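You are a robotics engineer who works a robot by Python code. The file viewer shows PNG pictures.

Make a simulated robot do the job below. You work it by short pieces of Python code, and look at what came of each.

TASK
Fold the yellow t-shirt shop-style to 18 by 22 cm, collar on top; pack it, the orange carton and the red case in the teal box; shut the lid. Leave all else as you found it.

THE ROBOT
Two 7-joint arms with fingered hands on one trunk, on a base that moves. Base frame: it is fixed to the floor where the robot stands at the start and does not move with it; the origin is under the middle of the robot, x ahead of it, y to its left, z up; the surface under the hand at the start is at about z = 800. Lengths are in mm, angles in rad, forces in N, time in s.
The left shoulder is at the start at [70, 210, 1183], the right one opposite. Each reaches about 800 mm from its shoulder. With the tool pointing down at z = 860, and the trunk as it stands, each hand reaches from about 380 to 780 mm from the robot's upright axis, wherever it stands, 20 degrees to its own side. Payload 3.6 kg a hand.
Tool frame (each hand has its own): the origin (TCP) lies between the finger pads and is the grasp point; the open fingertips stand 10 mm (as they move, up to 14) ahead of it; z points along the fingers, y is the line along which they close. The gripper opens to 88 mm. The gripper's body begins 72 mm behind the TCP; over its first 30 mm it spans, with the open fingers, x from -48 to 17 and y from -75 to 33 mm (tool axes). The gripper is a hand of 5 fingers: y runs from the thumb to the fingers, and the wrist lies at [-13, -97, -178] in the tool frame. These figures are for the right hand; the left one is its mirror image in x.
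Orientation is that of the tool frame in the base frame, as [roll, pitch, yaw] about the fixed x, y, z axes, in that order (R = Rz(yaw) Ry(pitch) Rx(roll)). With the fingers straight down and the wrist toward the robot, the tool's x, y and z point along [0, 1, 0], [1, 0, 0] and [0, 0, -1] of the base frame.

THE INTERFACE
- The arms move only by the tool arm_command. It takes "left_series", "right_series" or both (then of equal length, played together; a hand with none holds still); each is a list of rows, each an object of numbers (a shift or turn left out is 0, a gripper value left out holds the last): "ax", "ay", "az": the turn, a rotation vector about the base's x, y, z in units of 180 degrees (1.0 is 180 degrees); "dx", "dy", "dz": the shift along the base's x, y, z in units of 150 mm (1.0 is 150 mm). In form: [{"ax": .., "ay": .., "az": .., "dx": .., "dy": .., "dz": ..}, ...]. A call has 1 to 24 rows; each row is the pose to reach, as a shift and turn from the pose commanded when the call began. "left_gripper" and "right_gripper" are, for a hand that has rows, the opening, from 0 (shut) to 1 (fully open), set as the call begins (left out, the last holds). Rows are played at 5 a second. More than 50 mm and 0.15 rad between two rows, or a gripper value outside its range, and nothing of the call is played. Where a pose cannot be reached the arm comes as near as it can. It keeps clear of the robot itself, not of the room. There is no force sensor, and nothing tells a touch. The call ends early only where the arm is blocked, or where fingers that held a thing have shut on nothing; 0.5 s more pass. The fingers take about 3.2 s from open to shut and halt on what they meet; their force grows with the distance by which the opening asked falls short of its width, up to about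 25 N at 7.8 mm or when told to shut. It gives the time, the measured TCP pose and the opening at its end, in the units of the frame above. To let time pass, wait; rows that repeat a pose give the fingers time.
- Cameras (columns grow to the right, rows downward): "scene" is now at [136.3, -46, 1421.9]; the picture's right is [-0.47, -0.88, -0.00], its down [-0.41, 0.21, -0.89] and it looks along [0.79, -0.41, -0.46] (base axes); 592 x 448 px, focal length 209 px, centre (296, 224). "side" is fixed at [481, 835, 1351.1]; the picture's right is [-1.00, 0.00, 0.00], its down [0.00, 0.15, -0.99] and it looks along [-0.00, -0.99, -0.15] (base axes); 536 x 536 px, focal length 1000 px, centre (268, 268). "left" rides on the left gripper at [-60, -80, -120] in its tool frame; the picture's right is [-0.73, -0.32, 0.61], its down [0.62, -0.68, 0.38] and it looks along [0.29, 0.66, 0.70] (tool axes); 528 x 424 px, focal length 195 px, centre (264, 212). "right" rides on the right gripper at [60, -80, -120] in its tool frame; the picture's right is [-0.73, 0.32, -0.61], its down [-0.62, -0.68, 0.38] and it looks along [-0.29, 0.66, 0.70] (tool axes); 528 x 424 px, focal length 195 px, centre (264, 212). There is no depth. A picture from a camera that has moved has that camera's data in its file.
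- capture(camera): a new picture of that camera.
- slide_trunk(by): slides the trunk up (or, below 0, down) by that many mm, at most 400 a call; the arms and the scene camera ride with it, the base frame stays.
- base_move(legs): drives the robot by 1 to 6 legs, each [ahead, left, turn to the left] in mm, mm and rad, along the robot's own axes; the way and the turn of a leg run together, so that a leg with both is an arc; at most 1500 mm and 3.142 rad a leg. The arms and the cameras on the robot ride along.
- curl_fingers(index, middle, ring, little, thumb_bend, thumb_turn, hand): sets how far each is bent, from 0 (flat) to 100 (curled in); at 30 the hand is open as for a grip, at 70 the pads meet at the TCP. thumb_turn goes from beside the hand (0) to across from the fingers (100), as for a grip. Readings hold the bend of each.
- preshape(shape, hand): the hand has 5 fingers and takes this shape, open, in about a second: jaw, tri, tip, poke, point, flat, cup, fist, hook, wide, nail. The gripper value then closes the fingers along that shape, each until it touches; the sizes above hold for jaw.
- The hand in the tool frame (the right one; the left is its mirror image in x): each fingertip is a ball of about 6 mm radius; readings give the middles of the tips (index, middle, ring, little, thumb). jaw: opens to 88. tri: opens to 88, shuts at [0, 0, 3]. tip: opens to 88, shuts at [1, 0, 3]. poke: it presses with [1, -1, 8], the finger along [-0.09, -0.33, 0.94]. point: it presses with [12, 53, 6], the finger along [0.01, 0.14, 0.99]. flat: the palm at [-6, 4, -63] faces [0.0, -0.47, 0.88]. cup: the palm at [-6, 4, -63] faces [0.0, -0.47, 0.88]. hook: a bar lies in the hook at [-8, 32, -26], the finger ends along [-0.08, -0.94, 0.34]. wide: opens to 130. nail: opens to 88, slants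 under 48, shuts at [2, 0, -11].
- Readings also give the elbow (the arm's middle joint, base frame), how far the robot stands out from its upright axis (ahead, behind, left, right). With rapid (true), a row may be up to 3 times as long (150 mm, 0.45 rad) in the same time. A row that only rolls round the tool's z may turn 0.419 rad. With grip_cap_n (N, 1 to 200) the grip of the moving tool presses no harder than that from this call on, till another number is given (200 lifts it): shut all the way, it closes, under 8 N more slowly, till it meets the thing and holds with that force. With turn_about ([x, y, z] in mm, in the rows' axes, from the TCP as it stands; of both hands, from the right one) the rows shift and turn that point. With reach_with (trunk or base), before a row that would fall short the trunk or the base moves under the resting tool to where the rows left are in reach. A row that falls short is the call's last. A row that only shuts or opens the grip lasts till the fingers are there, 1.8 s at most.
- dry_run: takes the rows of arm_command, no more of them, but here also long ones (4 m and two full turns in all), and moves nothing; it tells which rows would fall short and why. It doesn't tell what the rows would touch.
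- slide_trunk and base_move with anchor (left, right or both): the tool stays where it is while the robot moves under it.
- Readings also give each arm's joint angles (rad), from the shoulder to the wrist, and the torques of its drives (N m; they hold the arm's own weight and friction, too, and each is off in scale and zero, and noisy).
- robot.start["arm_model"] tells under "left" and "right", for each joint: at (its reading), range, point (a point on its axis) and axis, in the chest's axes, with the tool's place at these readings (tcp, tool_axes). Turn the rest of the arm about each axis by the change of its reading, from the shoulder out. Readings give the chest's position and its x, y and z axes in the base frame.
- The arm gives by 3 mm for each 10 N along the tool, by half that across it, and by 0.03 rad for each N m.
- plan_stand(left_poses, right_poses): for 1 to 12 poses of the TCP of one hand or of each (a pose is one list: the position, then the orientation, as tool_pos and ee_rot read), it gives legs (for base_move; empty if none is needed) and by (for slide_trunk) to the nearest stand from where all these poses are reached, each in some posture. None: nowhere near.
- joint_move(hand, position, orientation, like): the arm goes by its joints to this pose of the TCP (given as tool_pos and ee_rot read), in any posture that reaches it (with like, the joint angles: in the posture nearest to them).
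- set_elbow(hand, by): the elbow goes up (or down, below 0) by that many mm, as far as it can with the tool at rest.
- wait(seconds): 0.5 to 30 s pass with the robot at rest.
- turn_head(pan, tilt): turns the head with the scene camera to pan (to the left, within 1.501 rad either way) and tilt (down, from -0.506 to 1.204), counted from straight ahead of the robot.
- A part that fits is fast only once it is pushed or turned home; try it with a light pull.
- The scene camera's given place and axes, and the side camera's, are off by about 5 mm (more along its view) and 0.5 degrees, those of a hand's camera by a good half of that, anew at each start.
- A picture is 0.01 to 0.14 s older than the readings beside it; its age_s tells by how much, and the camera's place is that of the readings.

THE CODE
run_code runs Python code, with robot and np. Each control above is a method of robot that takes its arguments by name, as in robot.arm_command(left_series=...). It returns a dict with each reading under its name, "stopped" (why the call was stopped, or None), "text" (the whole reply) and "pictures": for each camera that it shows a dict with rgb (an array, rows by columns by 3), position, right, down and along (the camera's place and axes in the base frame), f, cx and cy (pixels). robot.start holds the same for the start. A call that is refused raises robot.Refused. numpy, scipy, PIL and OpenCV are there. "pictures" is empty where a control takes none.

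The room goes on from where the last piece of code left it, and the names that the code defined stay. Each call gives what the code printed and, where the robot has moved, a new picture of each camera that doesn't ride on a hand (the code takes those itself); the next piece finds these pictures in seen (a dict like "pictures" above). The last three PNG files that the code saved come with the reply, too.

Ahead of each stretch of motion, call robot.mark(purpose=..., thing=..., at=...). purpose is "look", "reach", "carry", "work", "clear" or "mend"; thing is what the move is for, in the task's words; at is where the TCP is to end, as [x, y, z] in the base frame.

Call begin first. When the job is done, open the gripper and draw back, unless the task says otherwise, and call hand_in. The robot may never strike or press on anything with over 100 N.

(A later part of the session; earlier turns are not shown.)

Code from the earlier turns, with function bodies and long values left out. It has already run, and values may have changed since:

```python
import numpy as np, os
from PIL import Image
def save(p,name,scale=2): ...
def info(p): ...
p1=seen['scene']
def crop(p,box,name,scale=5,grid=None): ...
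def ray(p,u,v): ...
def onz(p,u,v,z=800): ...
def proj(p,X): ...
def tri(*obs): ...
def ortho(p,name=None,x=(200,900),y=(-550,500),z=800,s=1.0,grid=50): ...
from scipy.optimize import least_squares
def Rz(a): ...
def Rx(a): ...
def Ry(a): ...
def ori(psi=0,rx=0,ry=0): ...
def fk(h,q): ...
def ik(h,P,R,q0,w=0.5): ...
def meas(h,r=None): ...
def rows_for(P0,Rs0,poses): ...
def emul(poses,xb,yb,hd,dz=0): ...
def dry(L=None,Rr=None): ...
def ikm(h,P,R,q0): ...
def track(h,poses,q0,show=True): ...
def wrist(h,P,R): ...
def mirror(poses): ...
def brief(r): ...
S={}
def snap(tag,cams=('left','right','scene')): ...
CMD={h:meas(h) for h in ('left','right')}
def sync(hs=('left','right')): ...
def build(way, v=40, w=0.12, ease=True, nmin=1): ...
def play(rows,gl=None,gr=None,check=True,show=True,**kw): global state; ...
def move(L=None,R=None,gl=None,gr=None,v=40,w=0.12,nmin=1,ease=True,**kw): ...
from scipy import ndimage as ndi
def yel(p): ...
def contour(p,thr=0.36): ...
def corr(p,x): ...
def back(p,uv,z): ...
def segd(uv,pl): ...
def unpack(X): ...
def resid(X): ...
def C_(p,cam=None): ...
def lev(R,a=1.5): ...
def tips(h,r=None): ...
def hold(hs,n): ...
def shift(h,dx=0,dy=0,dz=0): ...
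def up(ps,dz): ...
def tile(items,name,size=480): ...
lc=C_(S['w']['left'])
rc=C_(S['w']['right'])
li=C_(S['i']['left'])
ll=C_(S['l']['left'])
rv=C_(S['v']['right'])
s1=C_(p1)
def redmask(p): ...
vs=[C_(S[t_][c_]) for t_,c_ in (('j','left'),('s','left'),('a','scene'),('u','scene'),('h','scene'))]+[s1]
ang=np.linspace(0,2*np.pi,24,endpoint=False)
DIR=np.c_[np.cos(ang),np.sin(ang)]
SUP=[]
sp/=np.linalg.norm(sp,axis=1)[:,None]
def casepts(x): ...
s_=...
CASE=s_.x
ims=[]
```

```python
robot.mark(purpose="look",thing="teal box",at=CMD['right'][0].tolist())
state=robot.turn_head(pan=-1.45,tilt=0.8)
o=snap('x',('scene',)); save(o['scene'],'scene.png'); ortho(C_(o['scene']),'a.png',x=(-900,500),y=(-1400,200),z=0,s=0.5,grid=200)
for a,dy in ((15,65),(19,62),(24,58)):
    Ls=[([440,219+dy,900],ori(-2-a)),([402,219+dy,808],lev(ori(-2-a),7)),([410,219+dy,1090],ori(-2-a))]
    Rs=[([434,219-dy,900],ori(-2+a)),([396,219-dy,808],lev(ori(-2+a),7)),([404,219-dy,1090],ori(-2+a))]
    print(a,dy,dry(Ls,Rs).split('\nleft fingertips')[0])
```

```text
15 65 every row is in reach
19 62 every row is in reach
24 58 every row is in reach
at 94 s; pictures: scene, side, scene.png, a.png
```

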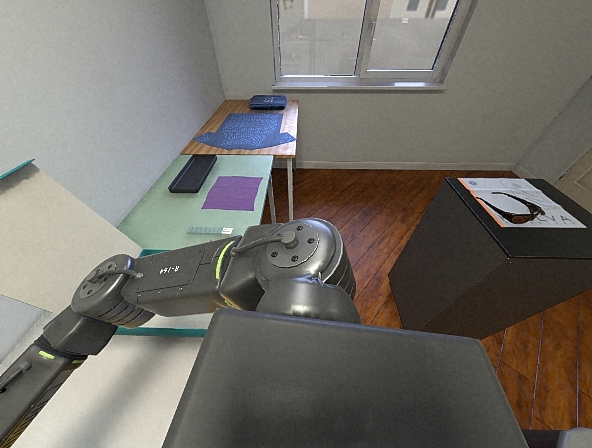

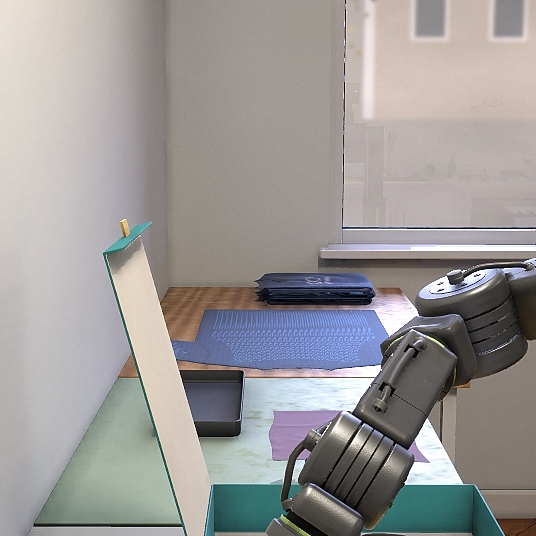

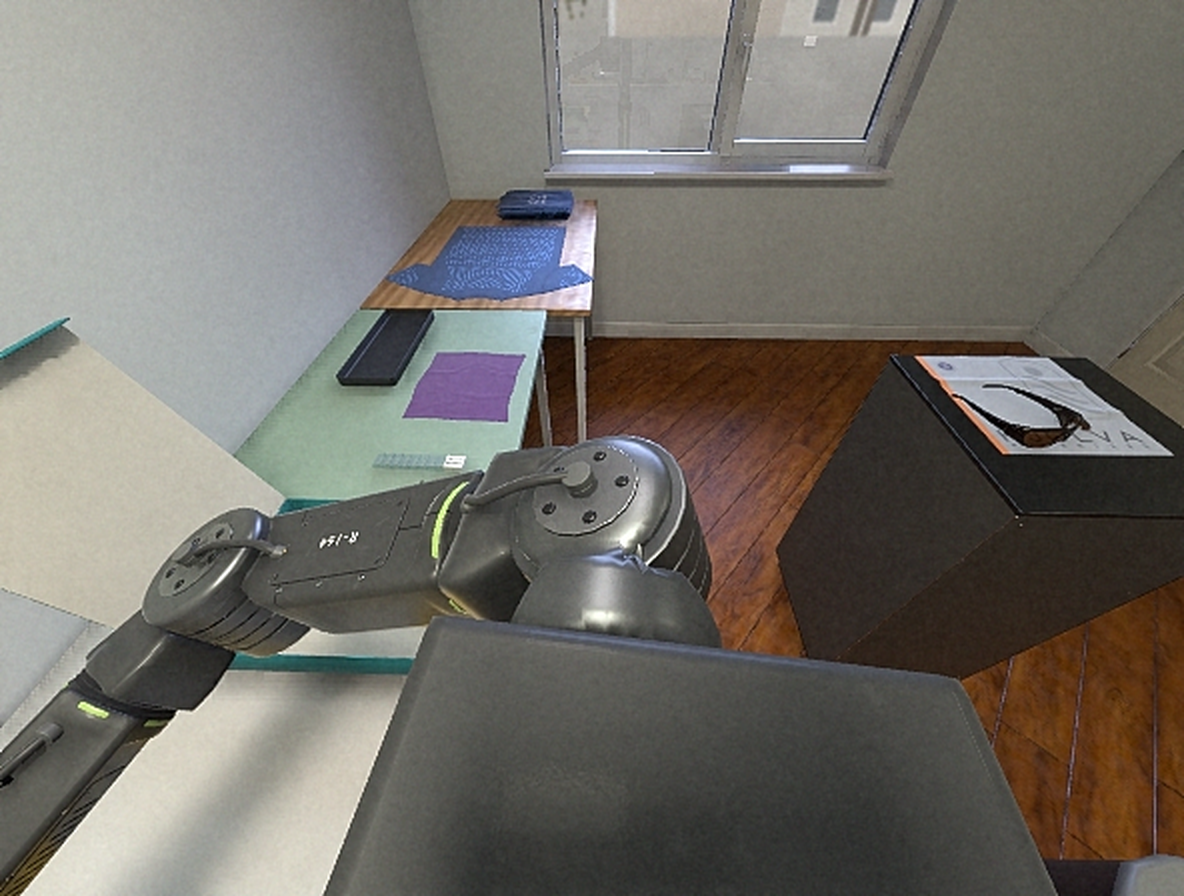

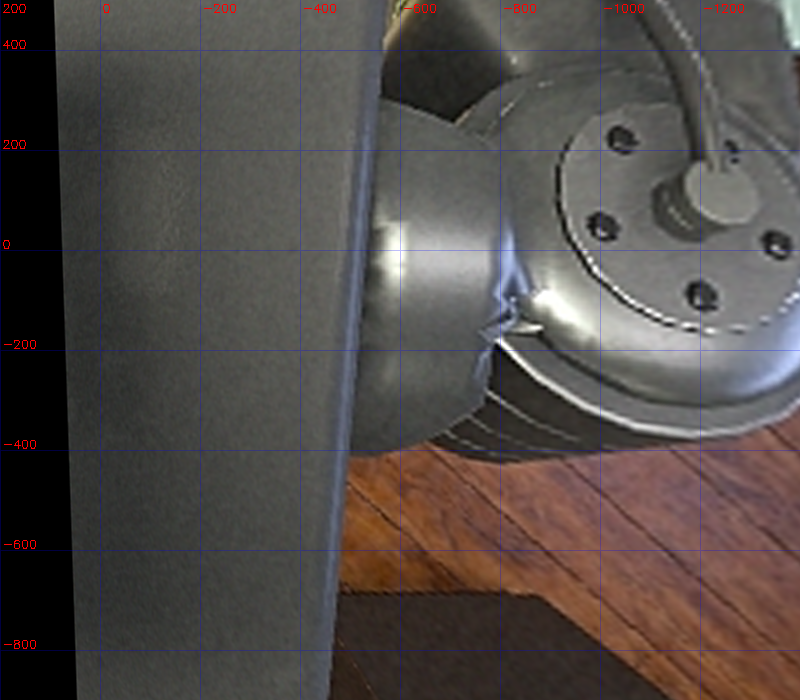

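```python
robot.mark(purpose="reach",thing="yellow t-shirt",at=[402,283,808])
state=robot.turn_head(pan=0.0,tilt=1.0)
OL,OR=lev(ori(-18),7),lev(ori(14),7)
move(L=[([430,280,885],ori(-20)),([402,283,850],OL)],R=[([424,155,885],ori(16)),([396,155,850],OR)],gl=0.29,gr=0.29,v=32)
o=snap('y',('left','right','scene')); ortho(C_(o['left']),'left.png',x=(340,520),y=(100,340),z=812,s=3.5,grid=20); ortho(C_(o['right']),'right.png',x=(340,520),y=(100,340),z=812,s=3.5,grid=20); ortho(C_(o['scene']),'a.png',x=(300,700),y=(50,400),z=812,s=2.2,grid=25)
print(tips('left').tolist(),tips('right').tolist())
```

```text
t 98.3 stopped None base [-64.2, 85.3, -0.086] chest [-61.6, 87.5, 1253.1]
  left [402.3, 282.9, 850.3] [3.026, 0.005, 1.256] open 24.4 q [0.592, 1.152, -1.272, 2.049, 0.195, -0.745, 1.161] tq [8.38, 7.48, 4.8, 3.79, -0.3, 0.18, 0.23]
  right [396.1, 154.4, 850.0] [3.03, 0.002, 1.818] open 25.2 q [1.03, 0.145, -1.761, 1.641, 0.229, -1.222, 1.492] tq [10.39, -2.2, 5.57, 2.29, -0.51, 0.15, -0.01]
[[418.1, 272.6, 848.7], [422.4, 286.7, 849.1], [427.8, 299.2, 852.0], [431.8, 311.7, 862.2], [384.6, 288.6, 846.5]] [[413.3, 163.0, 849.1], [415.7, 149.8, 848.7], [419.5, 136.1, 852.0], [424.7, 124.5, 862.5], [377.4, 150.0, 845.6]]
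at 98 s; pictures: scene, side, left.png, right.png, a.png
```

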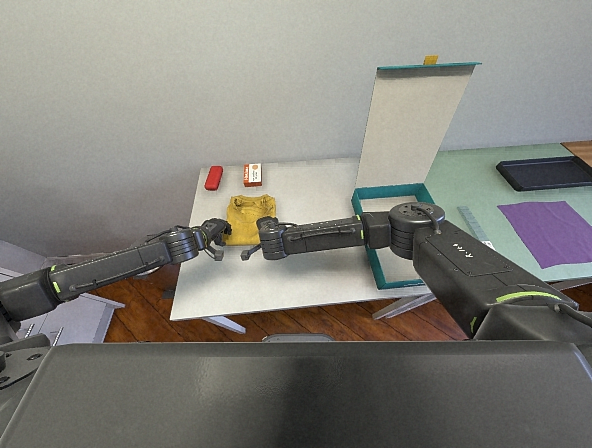

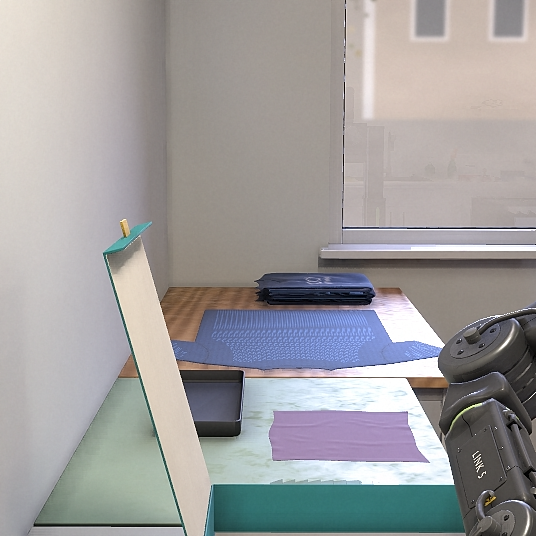

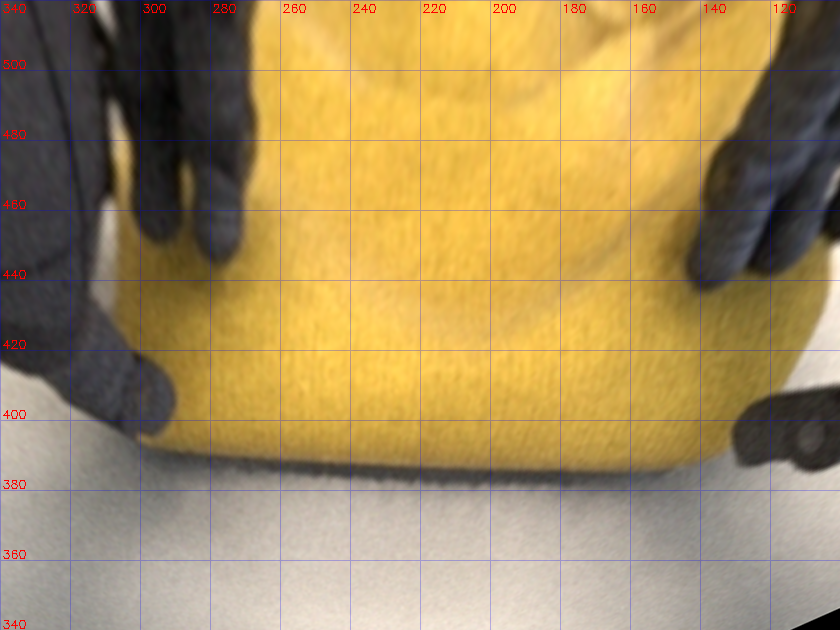

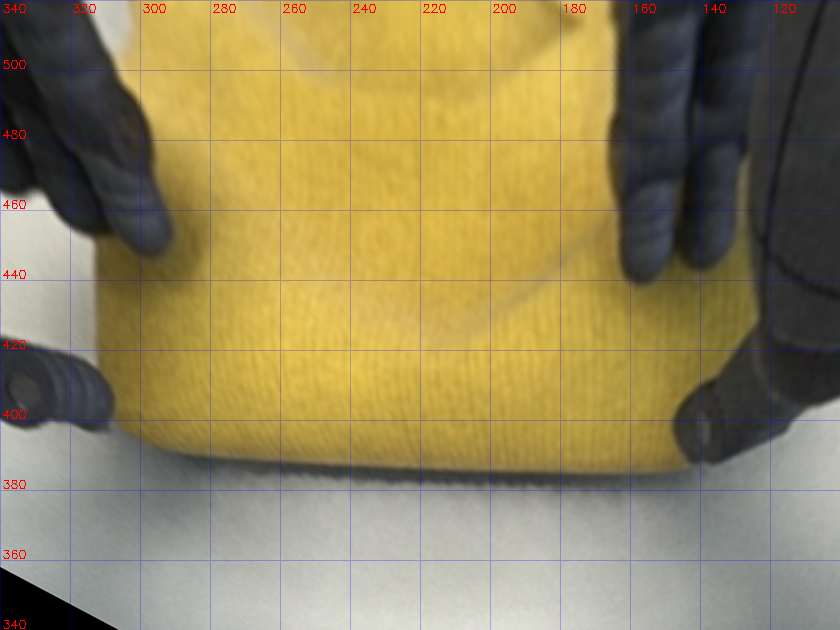

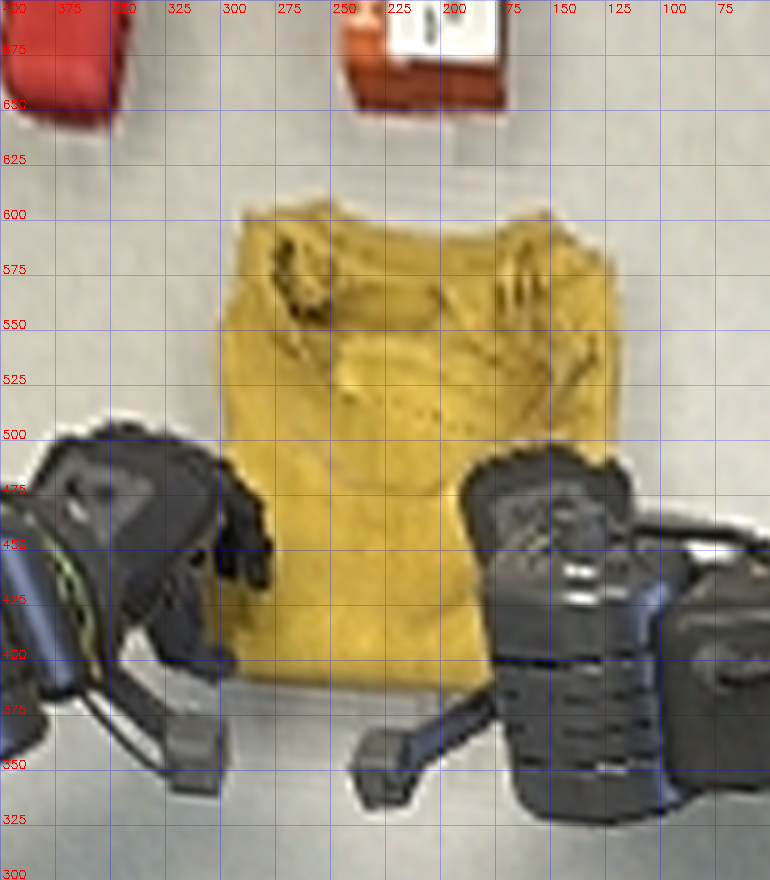

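```python
robot.mark(purpose="reach",thing="yellow t-shirt",at=[399,281,808])
move(L=[([399,281,820],OL),([399,281,807.5],OL)],R=[([395,156,820],OR),([395,156,807.5],OR)],v=14)
print(tips('left').tolist(),tips('right').tolist())
play({'left':[shift('left',dx=min(i,4)*1.5) for i in range(1,7)],'right':[shift('right',dx=min(i,4)*1.5) for i in range(1,7)]},gl=0,gr=0)
o=snap('z',('left','right','scene')); save(o['left'],'left.png'); save(o['right'],'right.png')
```

```text
t 99.8 stopped None base [-64.2, 85.3, -0.086] chest [-64.9, 86.6, 1253.9]
  left [399.6, 280.4, 813.2] [3.011, 0.005, 1.254] open 26.3 q [0.511, 1.082, -1.267, 1.937, 0.068, -0.677, 1.22] tq [2.59, 6.45, -0.17, 0.98, 0.49, -0.25, 0.17]
  right [395.6, 155.8, 813.2] [3.012, 0.004, 1.811] open 26.6 q [0.969, 0.11, -1.803, 1.52, 0.147, -1.145, 1.539] tq [4.7, -1.21, 0.68, 0.82, 1.12, 0.19, 0.0]
[[416.1, 269.7, 812.4], [419.7, 284.1, 812.3], [425.1, 296.7, 815.2], [429.0, 309.2, 825.4], [382.0, 286.2, 809.2]] [[413.6, 164.3, 811.8], [415.8, 150.3, 813.8], [418.8, 137.3, 815.6], [423.8, 125.7, 826.2], [376.9, 151.5, 808.5]]
t 101.7 stopped None base [-64.3, 85.3, -0.086] chest [-65.3, 86.5, 1253.6]
  left [404.8, 279.7, 813.6] [3.012, 0.007, 1.252] open 2.2 q [0.527, 1.073, -1.269, 1.922, 0.091, -0.67, 1.203] tq [2.85, 8.61, -0.57, -0.63, 0.5, -0.87, 0.09]
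  right [400.9, 157.0, 813.8] [3.012, 0.0, 1.813] open 10.0 q [0.972, 0.105, -1.796, 1.501, 0.155, -1.127, 1.529] tq [6.45, 0.85, 0.72, -0.01, 1.04, -0.45, -0.19]
at 102 s; pictures: scene, side, left.png, right.png
```

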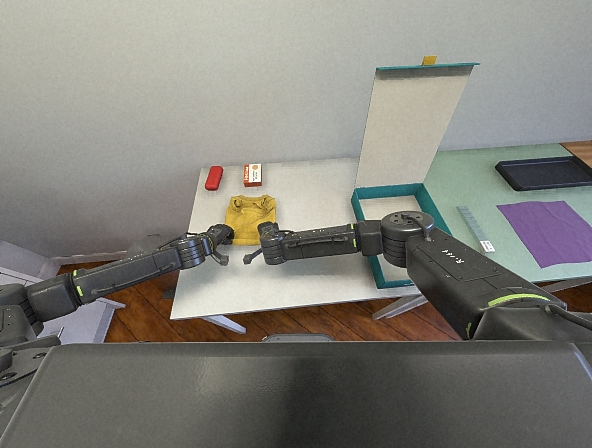

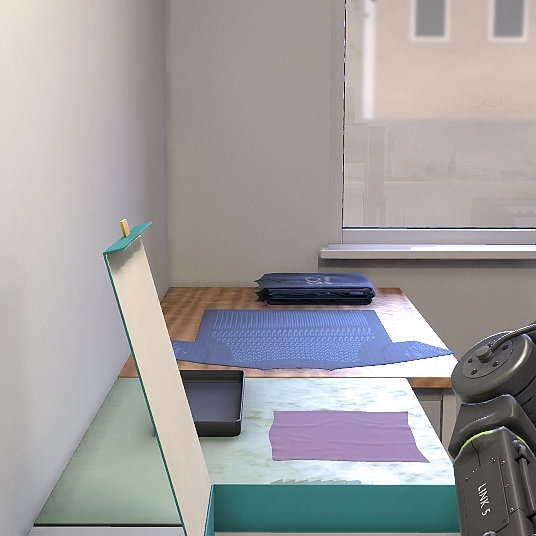

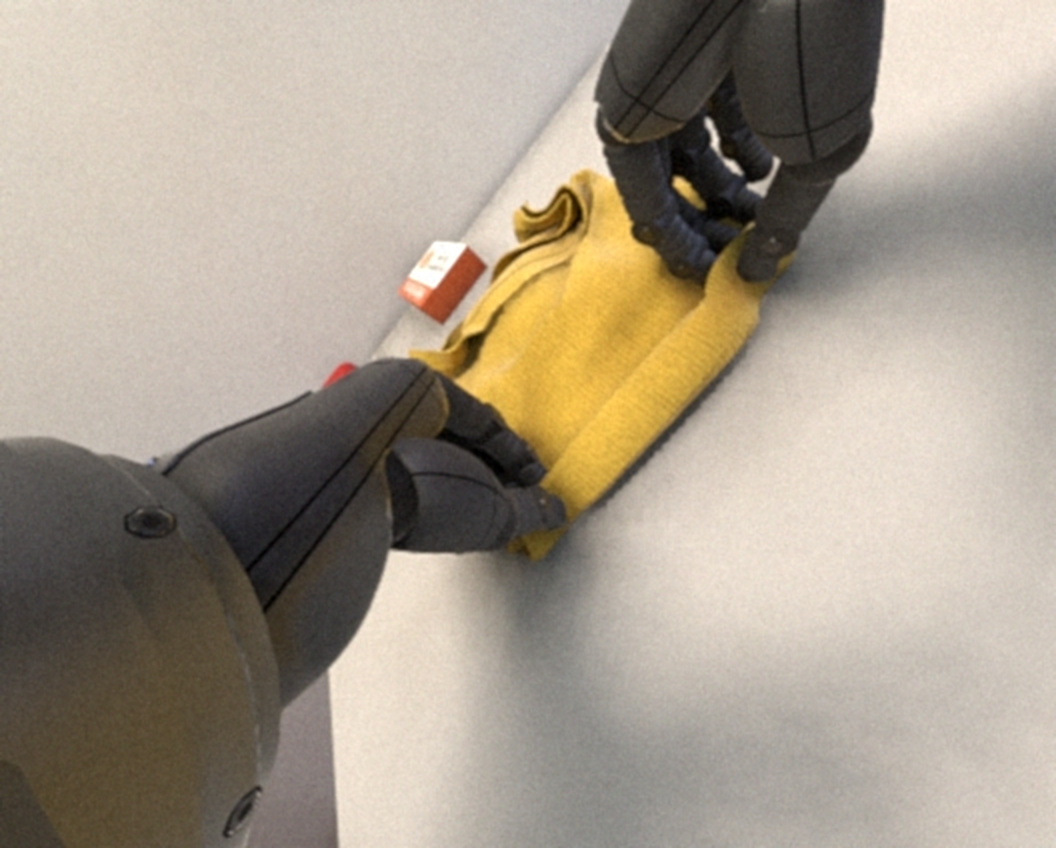

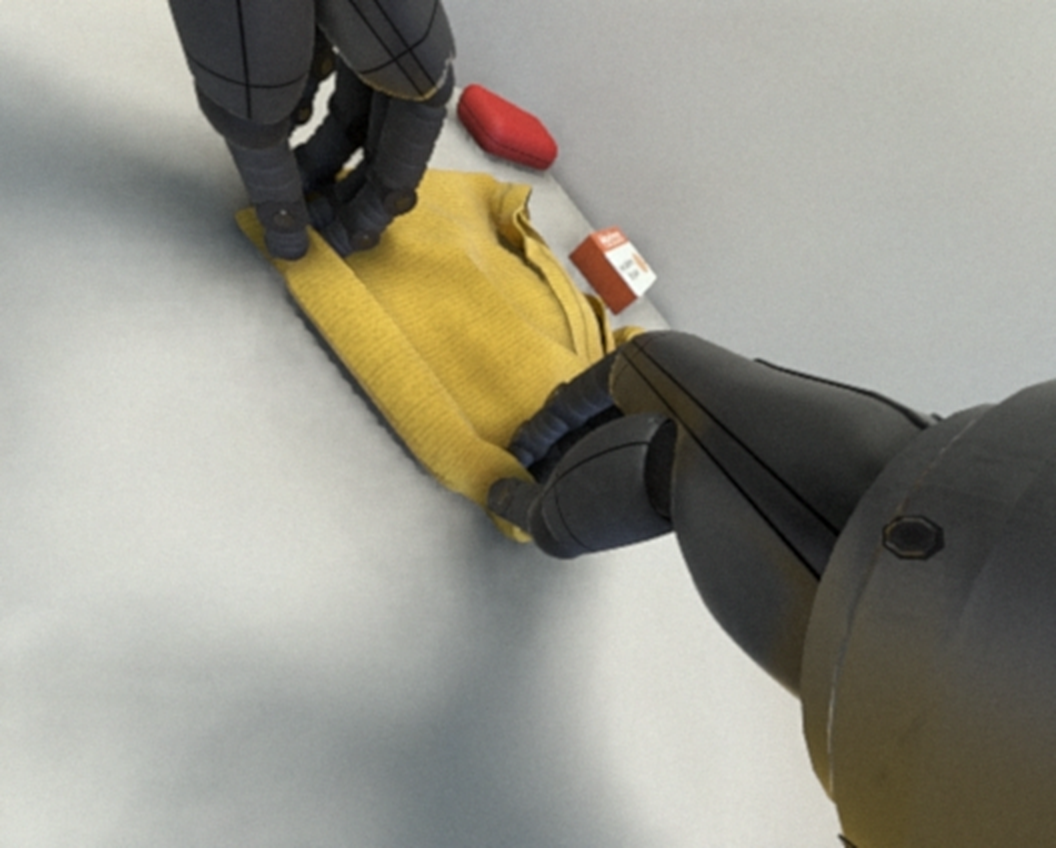

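```python
robot.mark(purpose="carry",thing="yellow t-shirt",at=[410,280,930])
move(L=[([406,280,840],OL),([414,279,930],ori(-18))],R=[([402,156,840],OR),([410,155,930],ori(14))],v=20)
o=snap('A',('left','right','scene')); save(o['left'],'left.png'); save(o['right'],'right.png'); crop(o['scene'],(190,150,320,280),'a.png',6)
```

```text
t 104.0 stopped None base [-64.2, 85.3, -0.086] chest [-61.3, 87.6, 1253.7]
  left [413.9, 279.1, 930.7] [-3.136, 0.009, 1.26] open 1.5 q [0.857, 1.196, -1.269, 2.157, 0.648, -0.96, 0.937] tq [9.65, 5.73, 5.91, 3.1, -0.24, 0.14, 0.19]
  right [410.1, 154.6, 930.3] [-3.133, 0.002, 1.815] open 7.8 q [1.25, 0.136, -1.693, 1.705, 0.597, -1.306, 1.4] tq [12.31, -1.48, 6.12, 1.48, -0.38, 0.19, -0.02]
at 104 s; pictures: scene, side, left.png, right.png, a.png
```

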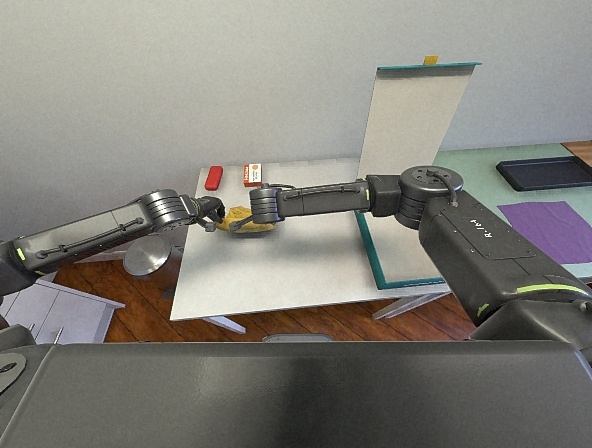

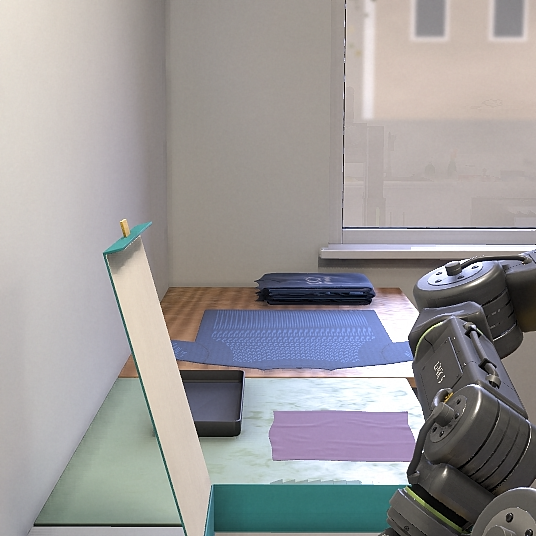

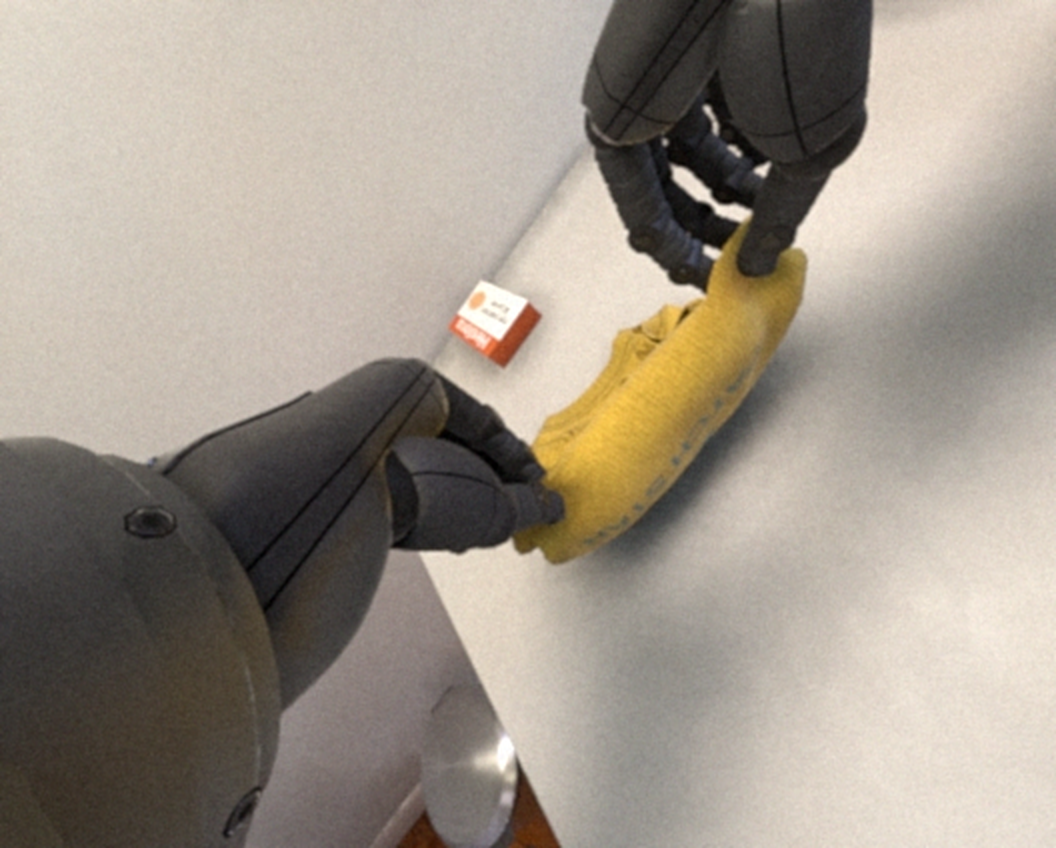

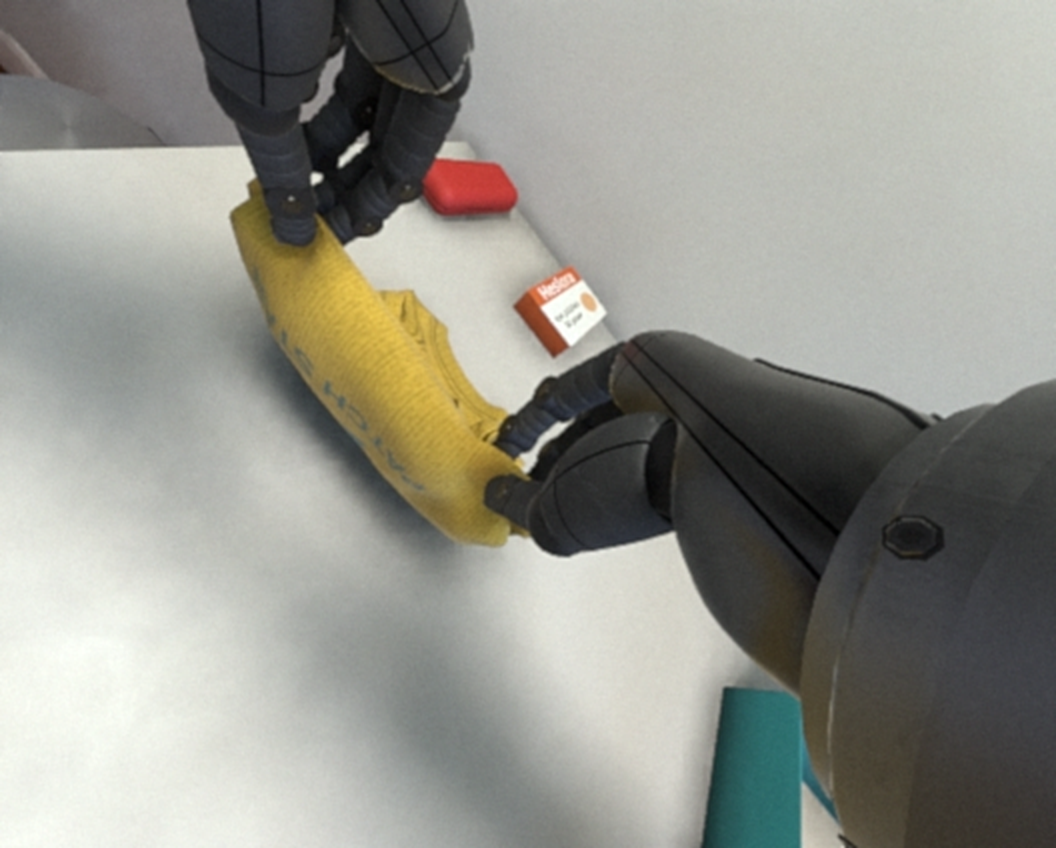

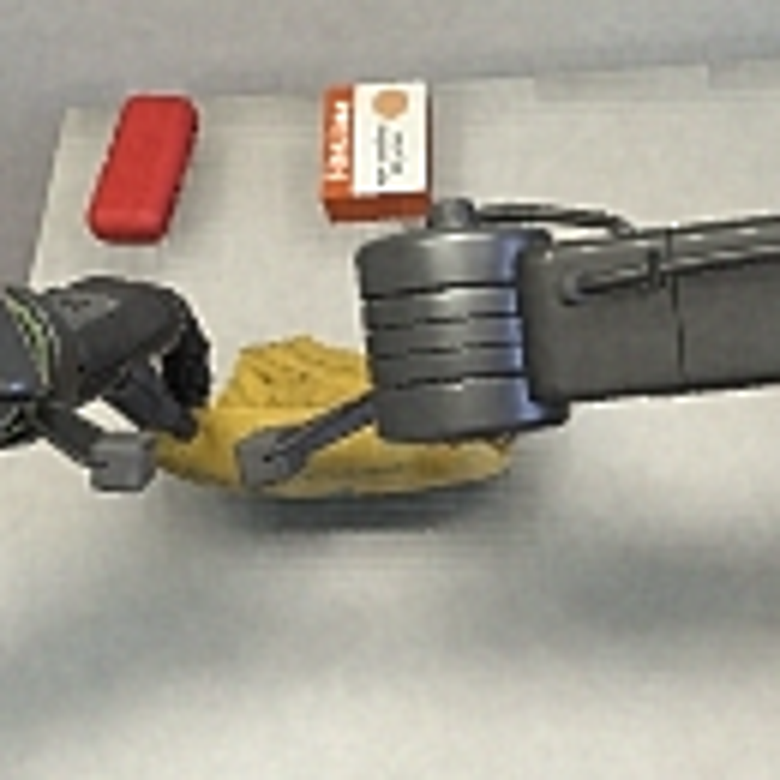

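```python
def pair(cx,cy,z,yaw=0,ry=0,half=62.3,a=16):
    n=Rz(yaw)@np.array([0,half,0]); c_=np.array([cx,cy,z],float)
    Rt=Rz(yaw)@Ry(ry)@Rz(-yaw)
    return (c_+n,Rt@ori(yaw-a)),(c_-n,Rt@ori(yaw+a))
def pairs(lst):
    P=[pair(*x) for x in lst]; return [p[0] for p in P],[p[1] for p in P]
L,R=pairs([(414,205,1030,-2,0),(395,130,1085,-4,4),(372,47,1095,-5,8)])
rows=build({'left':L,'right':R},v=32)
t=robot.dry_run(**{h+'_series':rows_for(*CMD[h],rows[h]) for h in rows})['text']; print(t[:400])
# test the lay-down from the planned stand, in the robot's present frame
def as_now(ps,xb,yb,hd=0):
    x0,y0,h0=state['robot x, y, heading']; Rr=Rz(np.degrees(h0)-hd)
    return [(Rr@(P-[xb,yb,0])+[x0,y0,0],Rr@R_) for P,R_ in ps]
for xb in (-200,-220,-240):
    L2,R2=pairs([(xb+438,-305,1095,0,8),(170,-305,1070,0,12),(145,-305,1000,0,10),(145,-305,945,0,6),(250,-305,930,0,10),(340,-305,890,0,12),(400,-305,850,0,12),(440,-305,825,0,12)])
    print(xb,dry(L+as_now(L2,xb,-305),R+as_now(R2,xb,-305)).split('\nleft fingertips')[0])
if 'every row' in t:
    robot.mark(purpose="carry",thing="yellow t-shirt",at=L[-1][0].round().tolist())
    play(rows)
    o=snap('B',('left','right','scene','side')); save(o['left'],'left.png'); save(o['right'],'right.png'); crop(o['scene'],(220,150,380,310),'a.png',5)
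```

```text
every row is in reach
left fingertips at the last pose, as now bent (base frame): [[391.0, 102.0, 1090.0], [390.0, 114.0, 1090.0], [392.0, 129.0, 1093.0], [398.0, 141.0, 1103.0], [379.0, 107.0, 1093.0]]
right fingertips at the last pose, as now bent (base frame): [[376.0, -3.0, 1091.0], [382.0, -22.0, 1090.0], [376.0, -37.0, 1095.0], [384.0, -48.0, 1102.0], [366.0, -11.0, 1095.0]]
-200 every row is in reach
-220 every row is in reach
-240 left hand would fall short: row 11 (row 11: the arm is stretched; short by 15.0 mm and 0.0 rad; the last pose is in reach with the trunk moved by -50.0 mm; with reach_with the robot looks for a place from which the rows are in reach)
right hand would fall short: row 11 (row 11: the arm is stretched; short by 16.0 mm and 0.0 rad; the last pose is in reach with the trunk moved by -50.0 mm; with reach_with the robot looks for a place from which the rows are in reach)
t 107.7 stopped None base [-64.2, 85.3, -0.086] chest [-61.0, 85.9, 1253.2]
  left [378.1, 108.3, 1095.6] [-3.009, 0.042, 1.21] open 1.5 q [1.719, 0.709, -1.616, 2.204, 1.211, -1.344, 1.292] tq [12.8, 0.54, 6.05, -0.45, -0.38, 0.07, 0.22]
  right [366.5, -16.2, 1095.1] [-3.004, -0.04, 1.759] open 7.4 q [1.909, 0.698, -1.824, 2.208, 1.269, -1.197, 1.332] tq [10.21, -0.08, 5.83, -0.84, -0.41, 0.11, 0.06]
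at 108 s; pictures: scene, side, left.png, right.png, a.png
```

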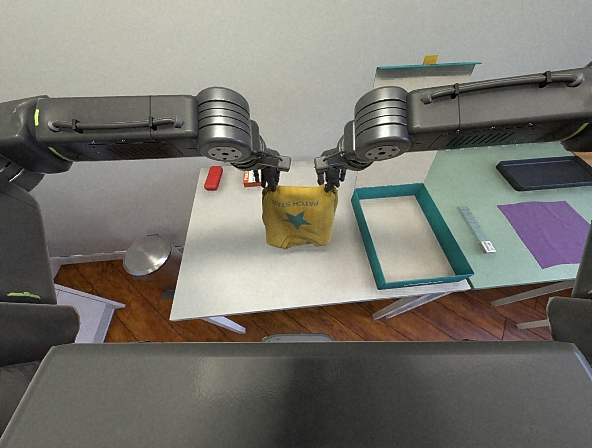

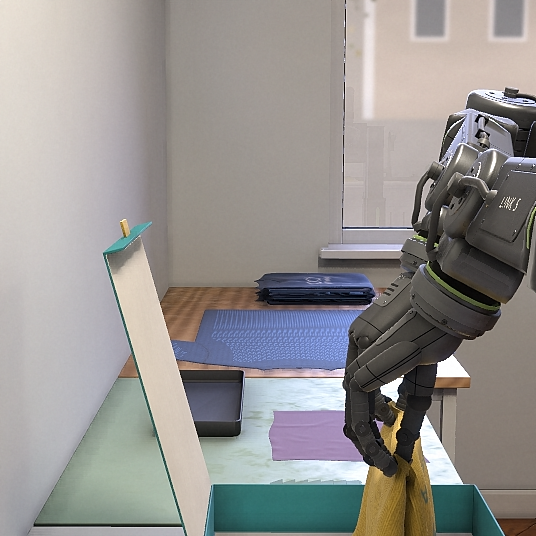

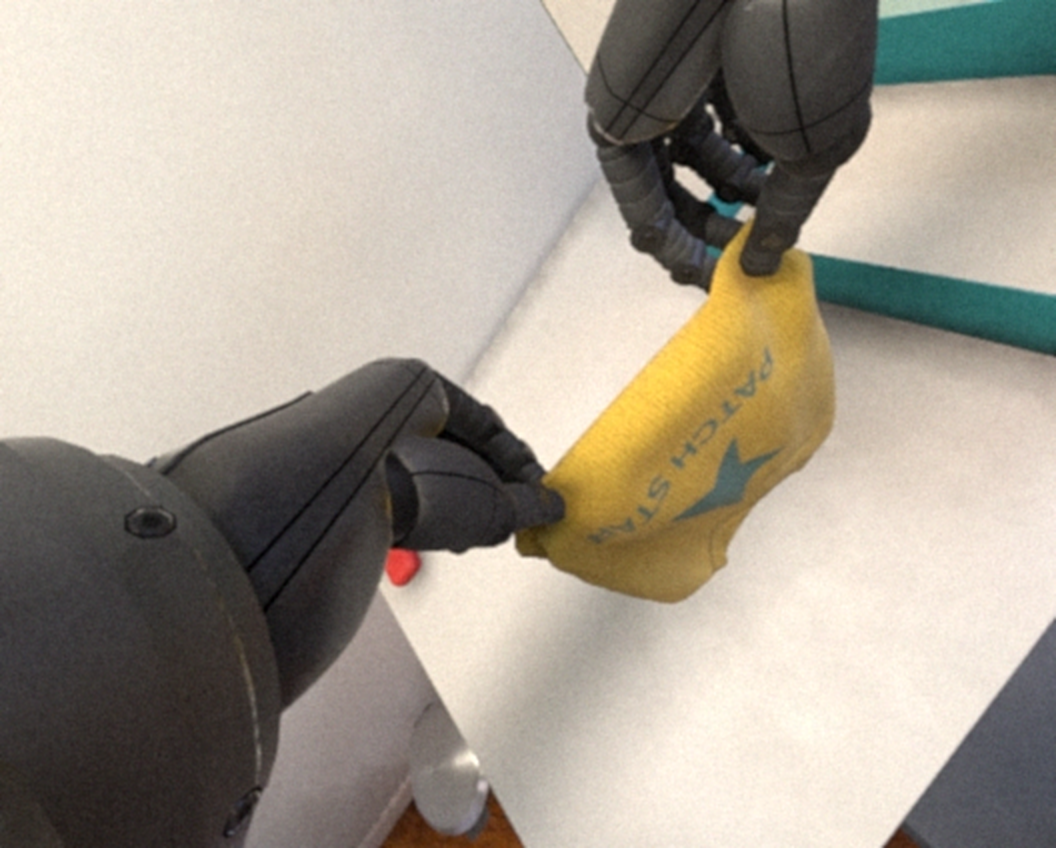

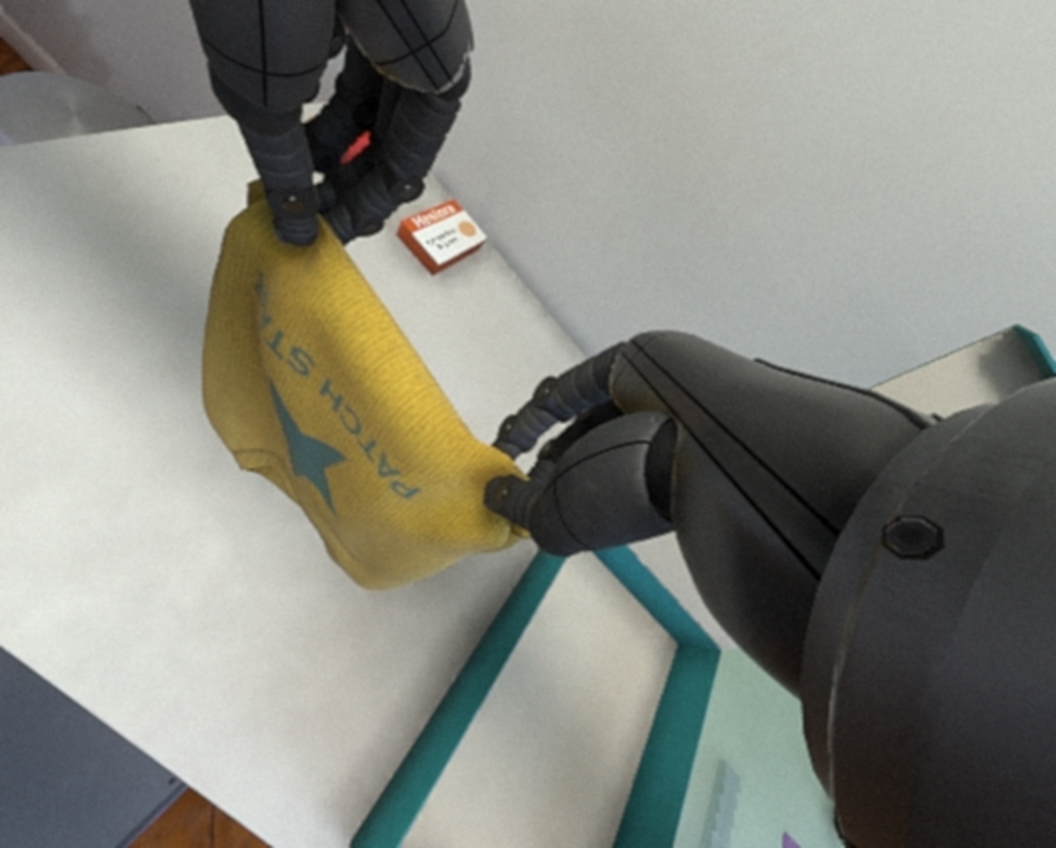

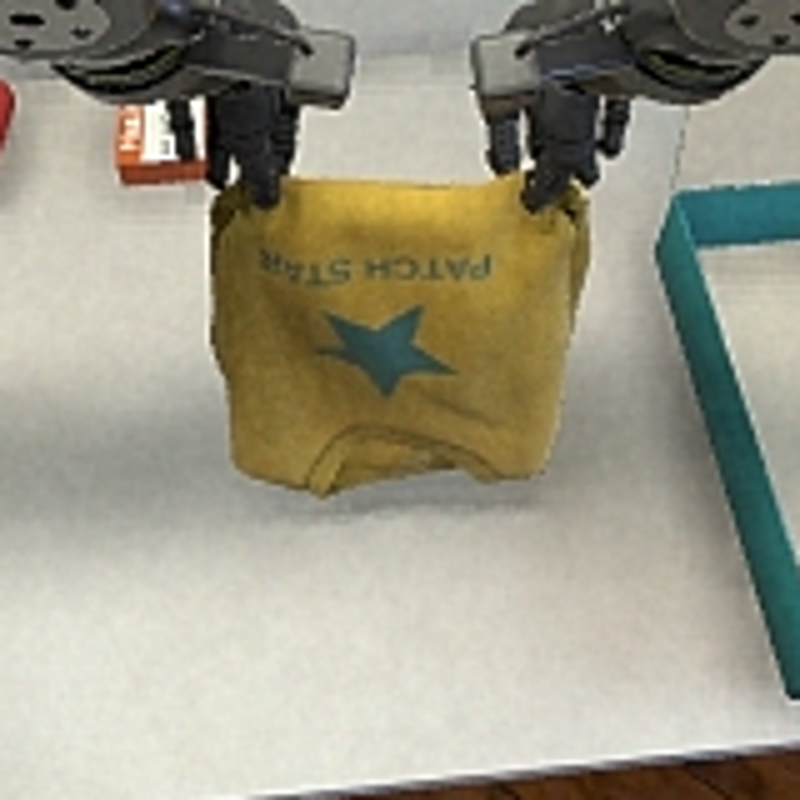

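```python
sc=C_(S['B']['scene']); lc=C_(S['B']['left']); rc=C_(S['B']['right'])
print('collar tip L',tri((sc,284.4,249.3),(rc,120,233),(lc,362,283)))
print('star point',tri((sc,297.6,229.5),(rc,149,236),(lc,378,257)))
print('P',tri((sc,317.5,203.5),(rc,203,246),(lc,381,179)))
print('R',tri((sc,273.5,202.5),(rc,131,141),(lc,298,269)))
print('neck front',tri((sc,297,235.3),(rc,146,243)))
```

```text
collar tip L (array([340.4,  96.5, 855.9]), [1.6, 2.6, 2.9])
star point (array([337.4,  54.5, 972.8]), [0.1, 5.1, 4.9])
P (array([ 350.1,    8.4, 1061.9]), [1.1, 2.0, 2.1])
R (array([ 367.1,  109.3, 1058.1]), [1.8, 1.7, 0.5])
neck front (array([341.7,  54.7, 932.9]), [1.1, 1.1])
at 108 s; pictures: none, as the robot has not moved
```

```python
robot.mark(purpose="carry",thing="yellow t-shirt",at=[215,-243,1125])
L,R=pairs([(362,48,1125,-5,9)])
move(L=L,R=R,v=16,show=False)
def drive(x,y,hd):
    global state
    x0,y0,h0=state['robot x, y, heading']; d=Rz(-np.degrees((h0+hd)/2))@np.array([x-x0,y-y0,0])
    state=robot.base_move(legs=[[float(d[0]),float(d[1]),float(hd-h0)]]); brief(state); sync()
drive(-215,-305,0.0)
o=snap('C',('left','right','scene','side')); save(o['left'],'left.png'); save(o['right'],'right.png'); ortho(C_(o['scene']),'a.png',x=(100,700),y=(-550,-50),z=868,s=1.6,grid=25)
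```

```text
t 112.8 stopped None base [-213.7, -296.9, -0.001] chest [-207.8, -295.9, 1253.6]
  left [217.1, -233.4, 1124.6] [-2.988, 0.048, 1.301] open 1.5 q [1.892, 0.709, -1.693, 2.213, 1.356, -1.299, 1.3] tq [13.51, -1.33, 6.23, -1.03, -0.33, 0.01, 0.27]
  right [217.2, -359.2, 1124.8] [-2.984, -0.043, 1.847] open 7.4 q [2.028, 0.695, -1.841, 2.213, 1.403, -1.189, 1.312] tq [10.79, 0.01, 5.79, -1.63, -0.33, 0.05, 0.06]
at 114 s; pictures: scene, side, left.png, right.png, a.png
```

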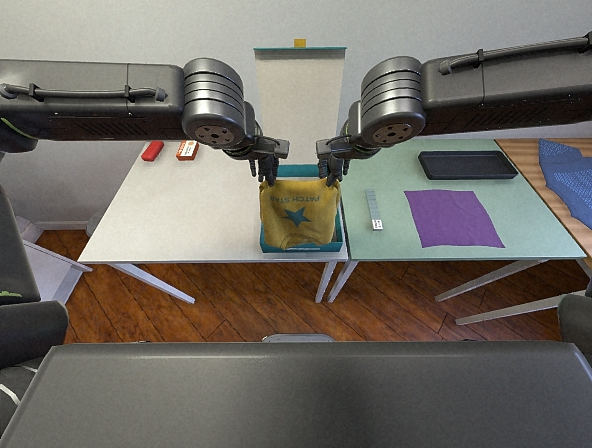

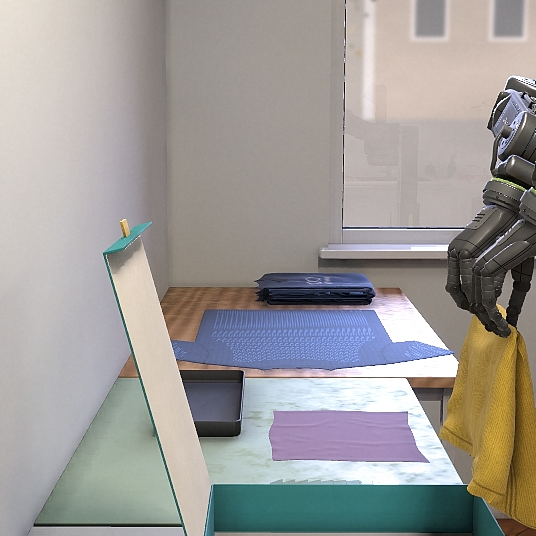

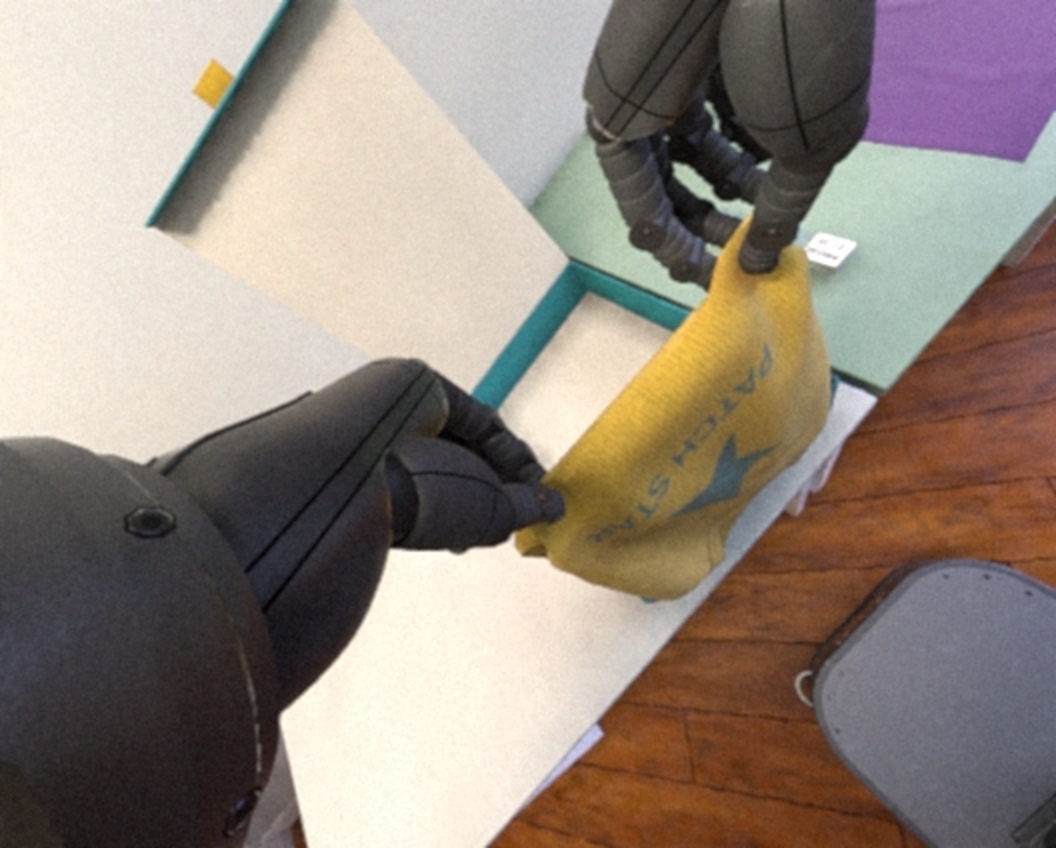

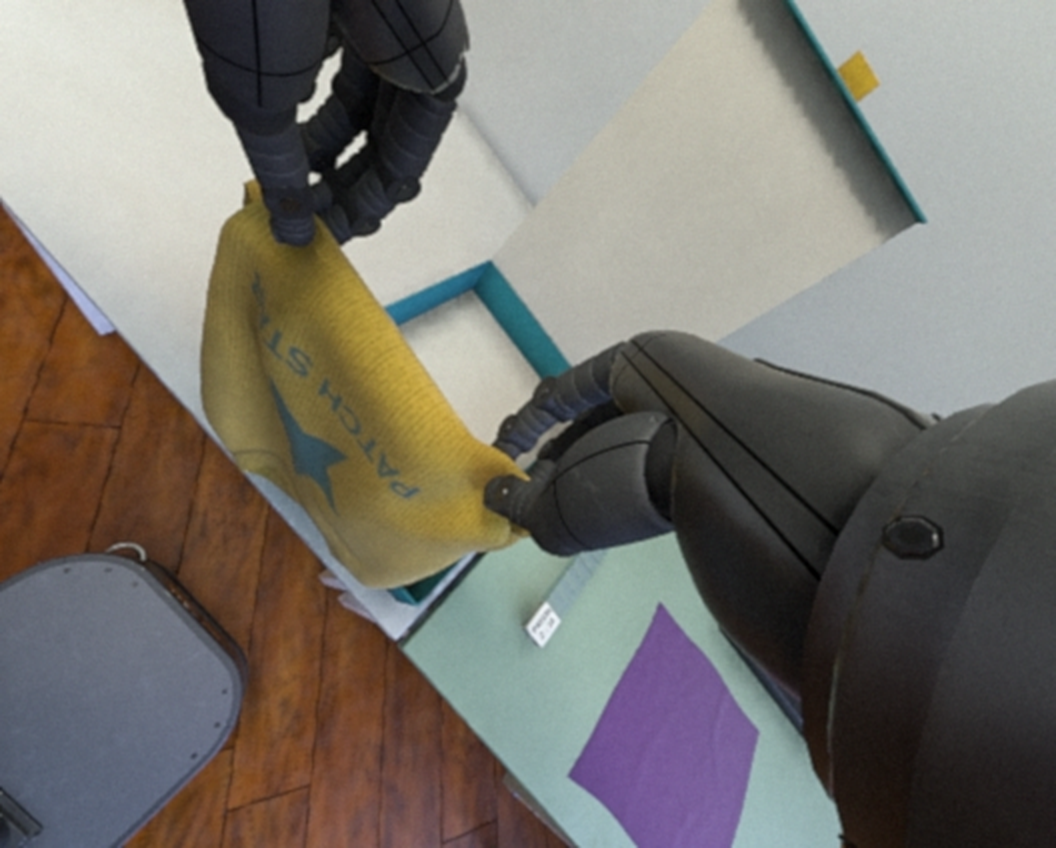

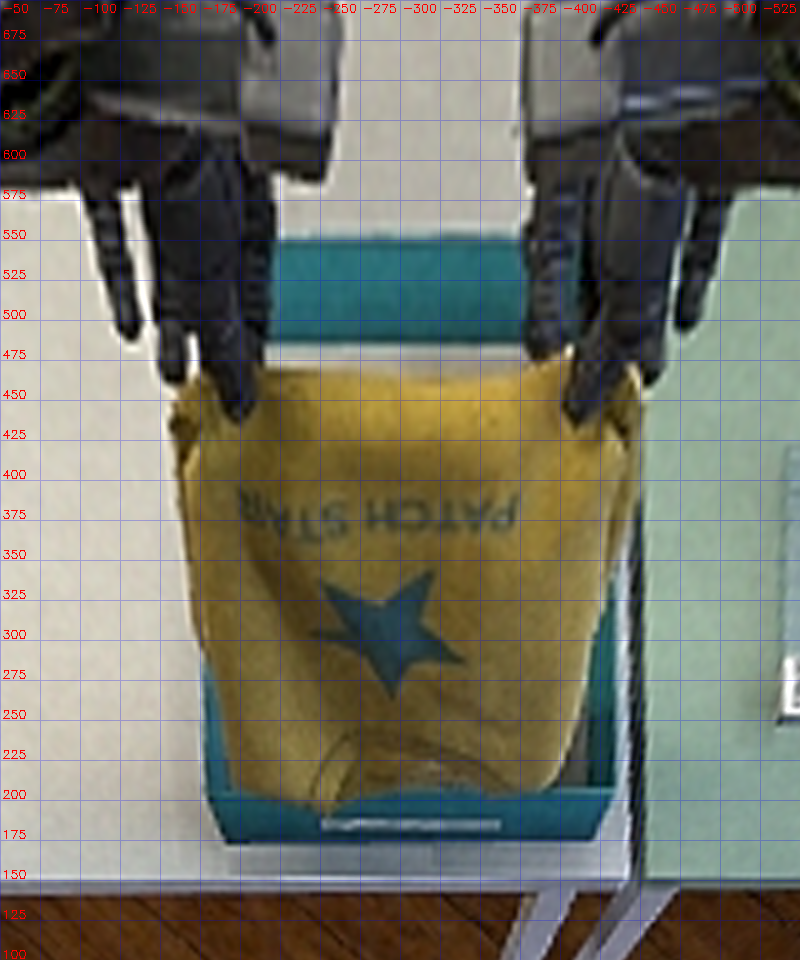

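```python
YC=-305
L,R=pairs([(168,-301,1098,0,14),(140,YC,1045,0,15),(136,YC,978,0,12),(235,YC,955,0,10),(335,YC,912,0,11),(395,YC,875,0,12)])
rows=build({'left':L,'right':R},v=27); print(len(rows['left']))
t=robot.dry_run(**{h+'_series':rows_for(*CMD[h],rows[h]) for h in rows})['text']; print(t[:400])
if 'every row' in t:
    robot.mark(purpose="carry",thing="yellow t-shirt",at=L[-1][0].round().tolist())
    play(rows)
    o=snap('D',('left','right','scene','side')); save(o['left'],'left.png'); save(o['right'],'right.png'); crop(o['scene'],(230,150,370,290),'a.png',6)
```

```text
19
every row is in reach
left fingertips at the last pose, as now bent (base frame): [[408.0, -251.0, 870.0], [406.0, -239.0, 870.0], [407.0, -225.0, 873.0], [412.0, -212.0, 882.0], [396.0, -248.0, 873.0]]
right fingertips at the last pose, as now bent (base frame): [[402.0, -356.0, 870.0], [410.0, -375.0, 869.0], [405.0, -390.0, 875.0], [415.0, -400.0, 881.0], [392.0, -365.0, 874.0]]
t 118.9 stopped None base [-213.8, -297.1, -0.001] chest [-207.4, -298.9, 1254.3]
  left [394.2, -245.3, 875.1] [-2.941, 0.051, 1.299] open 1.1 q [1.471, 0.281, -2.065, 1.182, 1.339, -0.684, 0.86] tq [18.52, 0.72, 4.89, -0.86, -0.15, 0.21, 0.23]
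  right [394.7, -369.2, 875.1] [-2.944, -0.058, 1.845] open 7.4 q [1.477, 0.332, -2.066, 1.21, 1.344, -0.665, 0.836] tq [14.37, -0.15, 5.51, -1.07, -0.09, 0.25, -0.04]
at 119 s; pictures: scene, side, left.png, right.png, a.png
```

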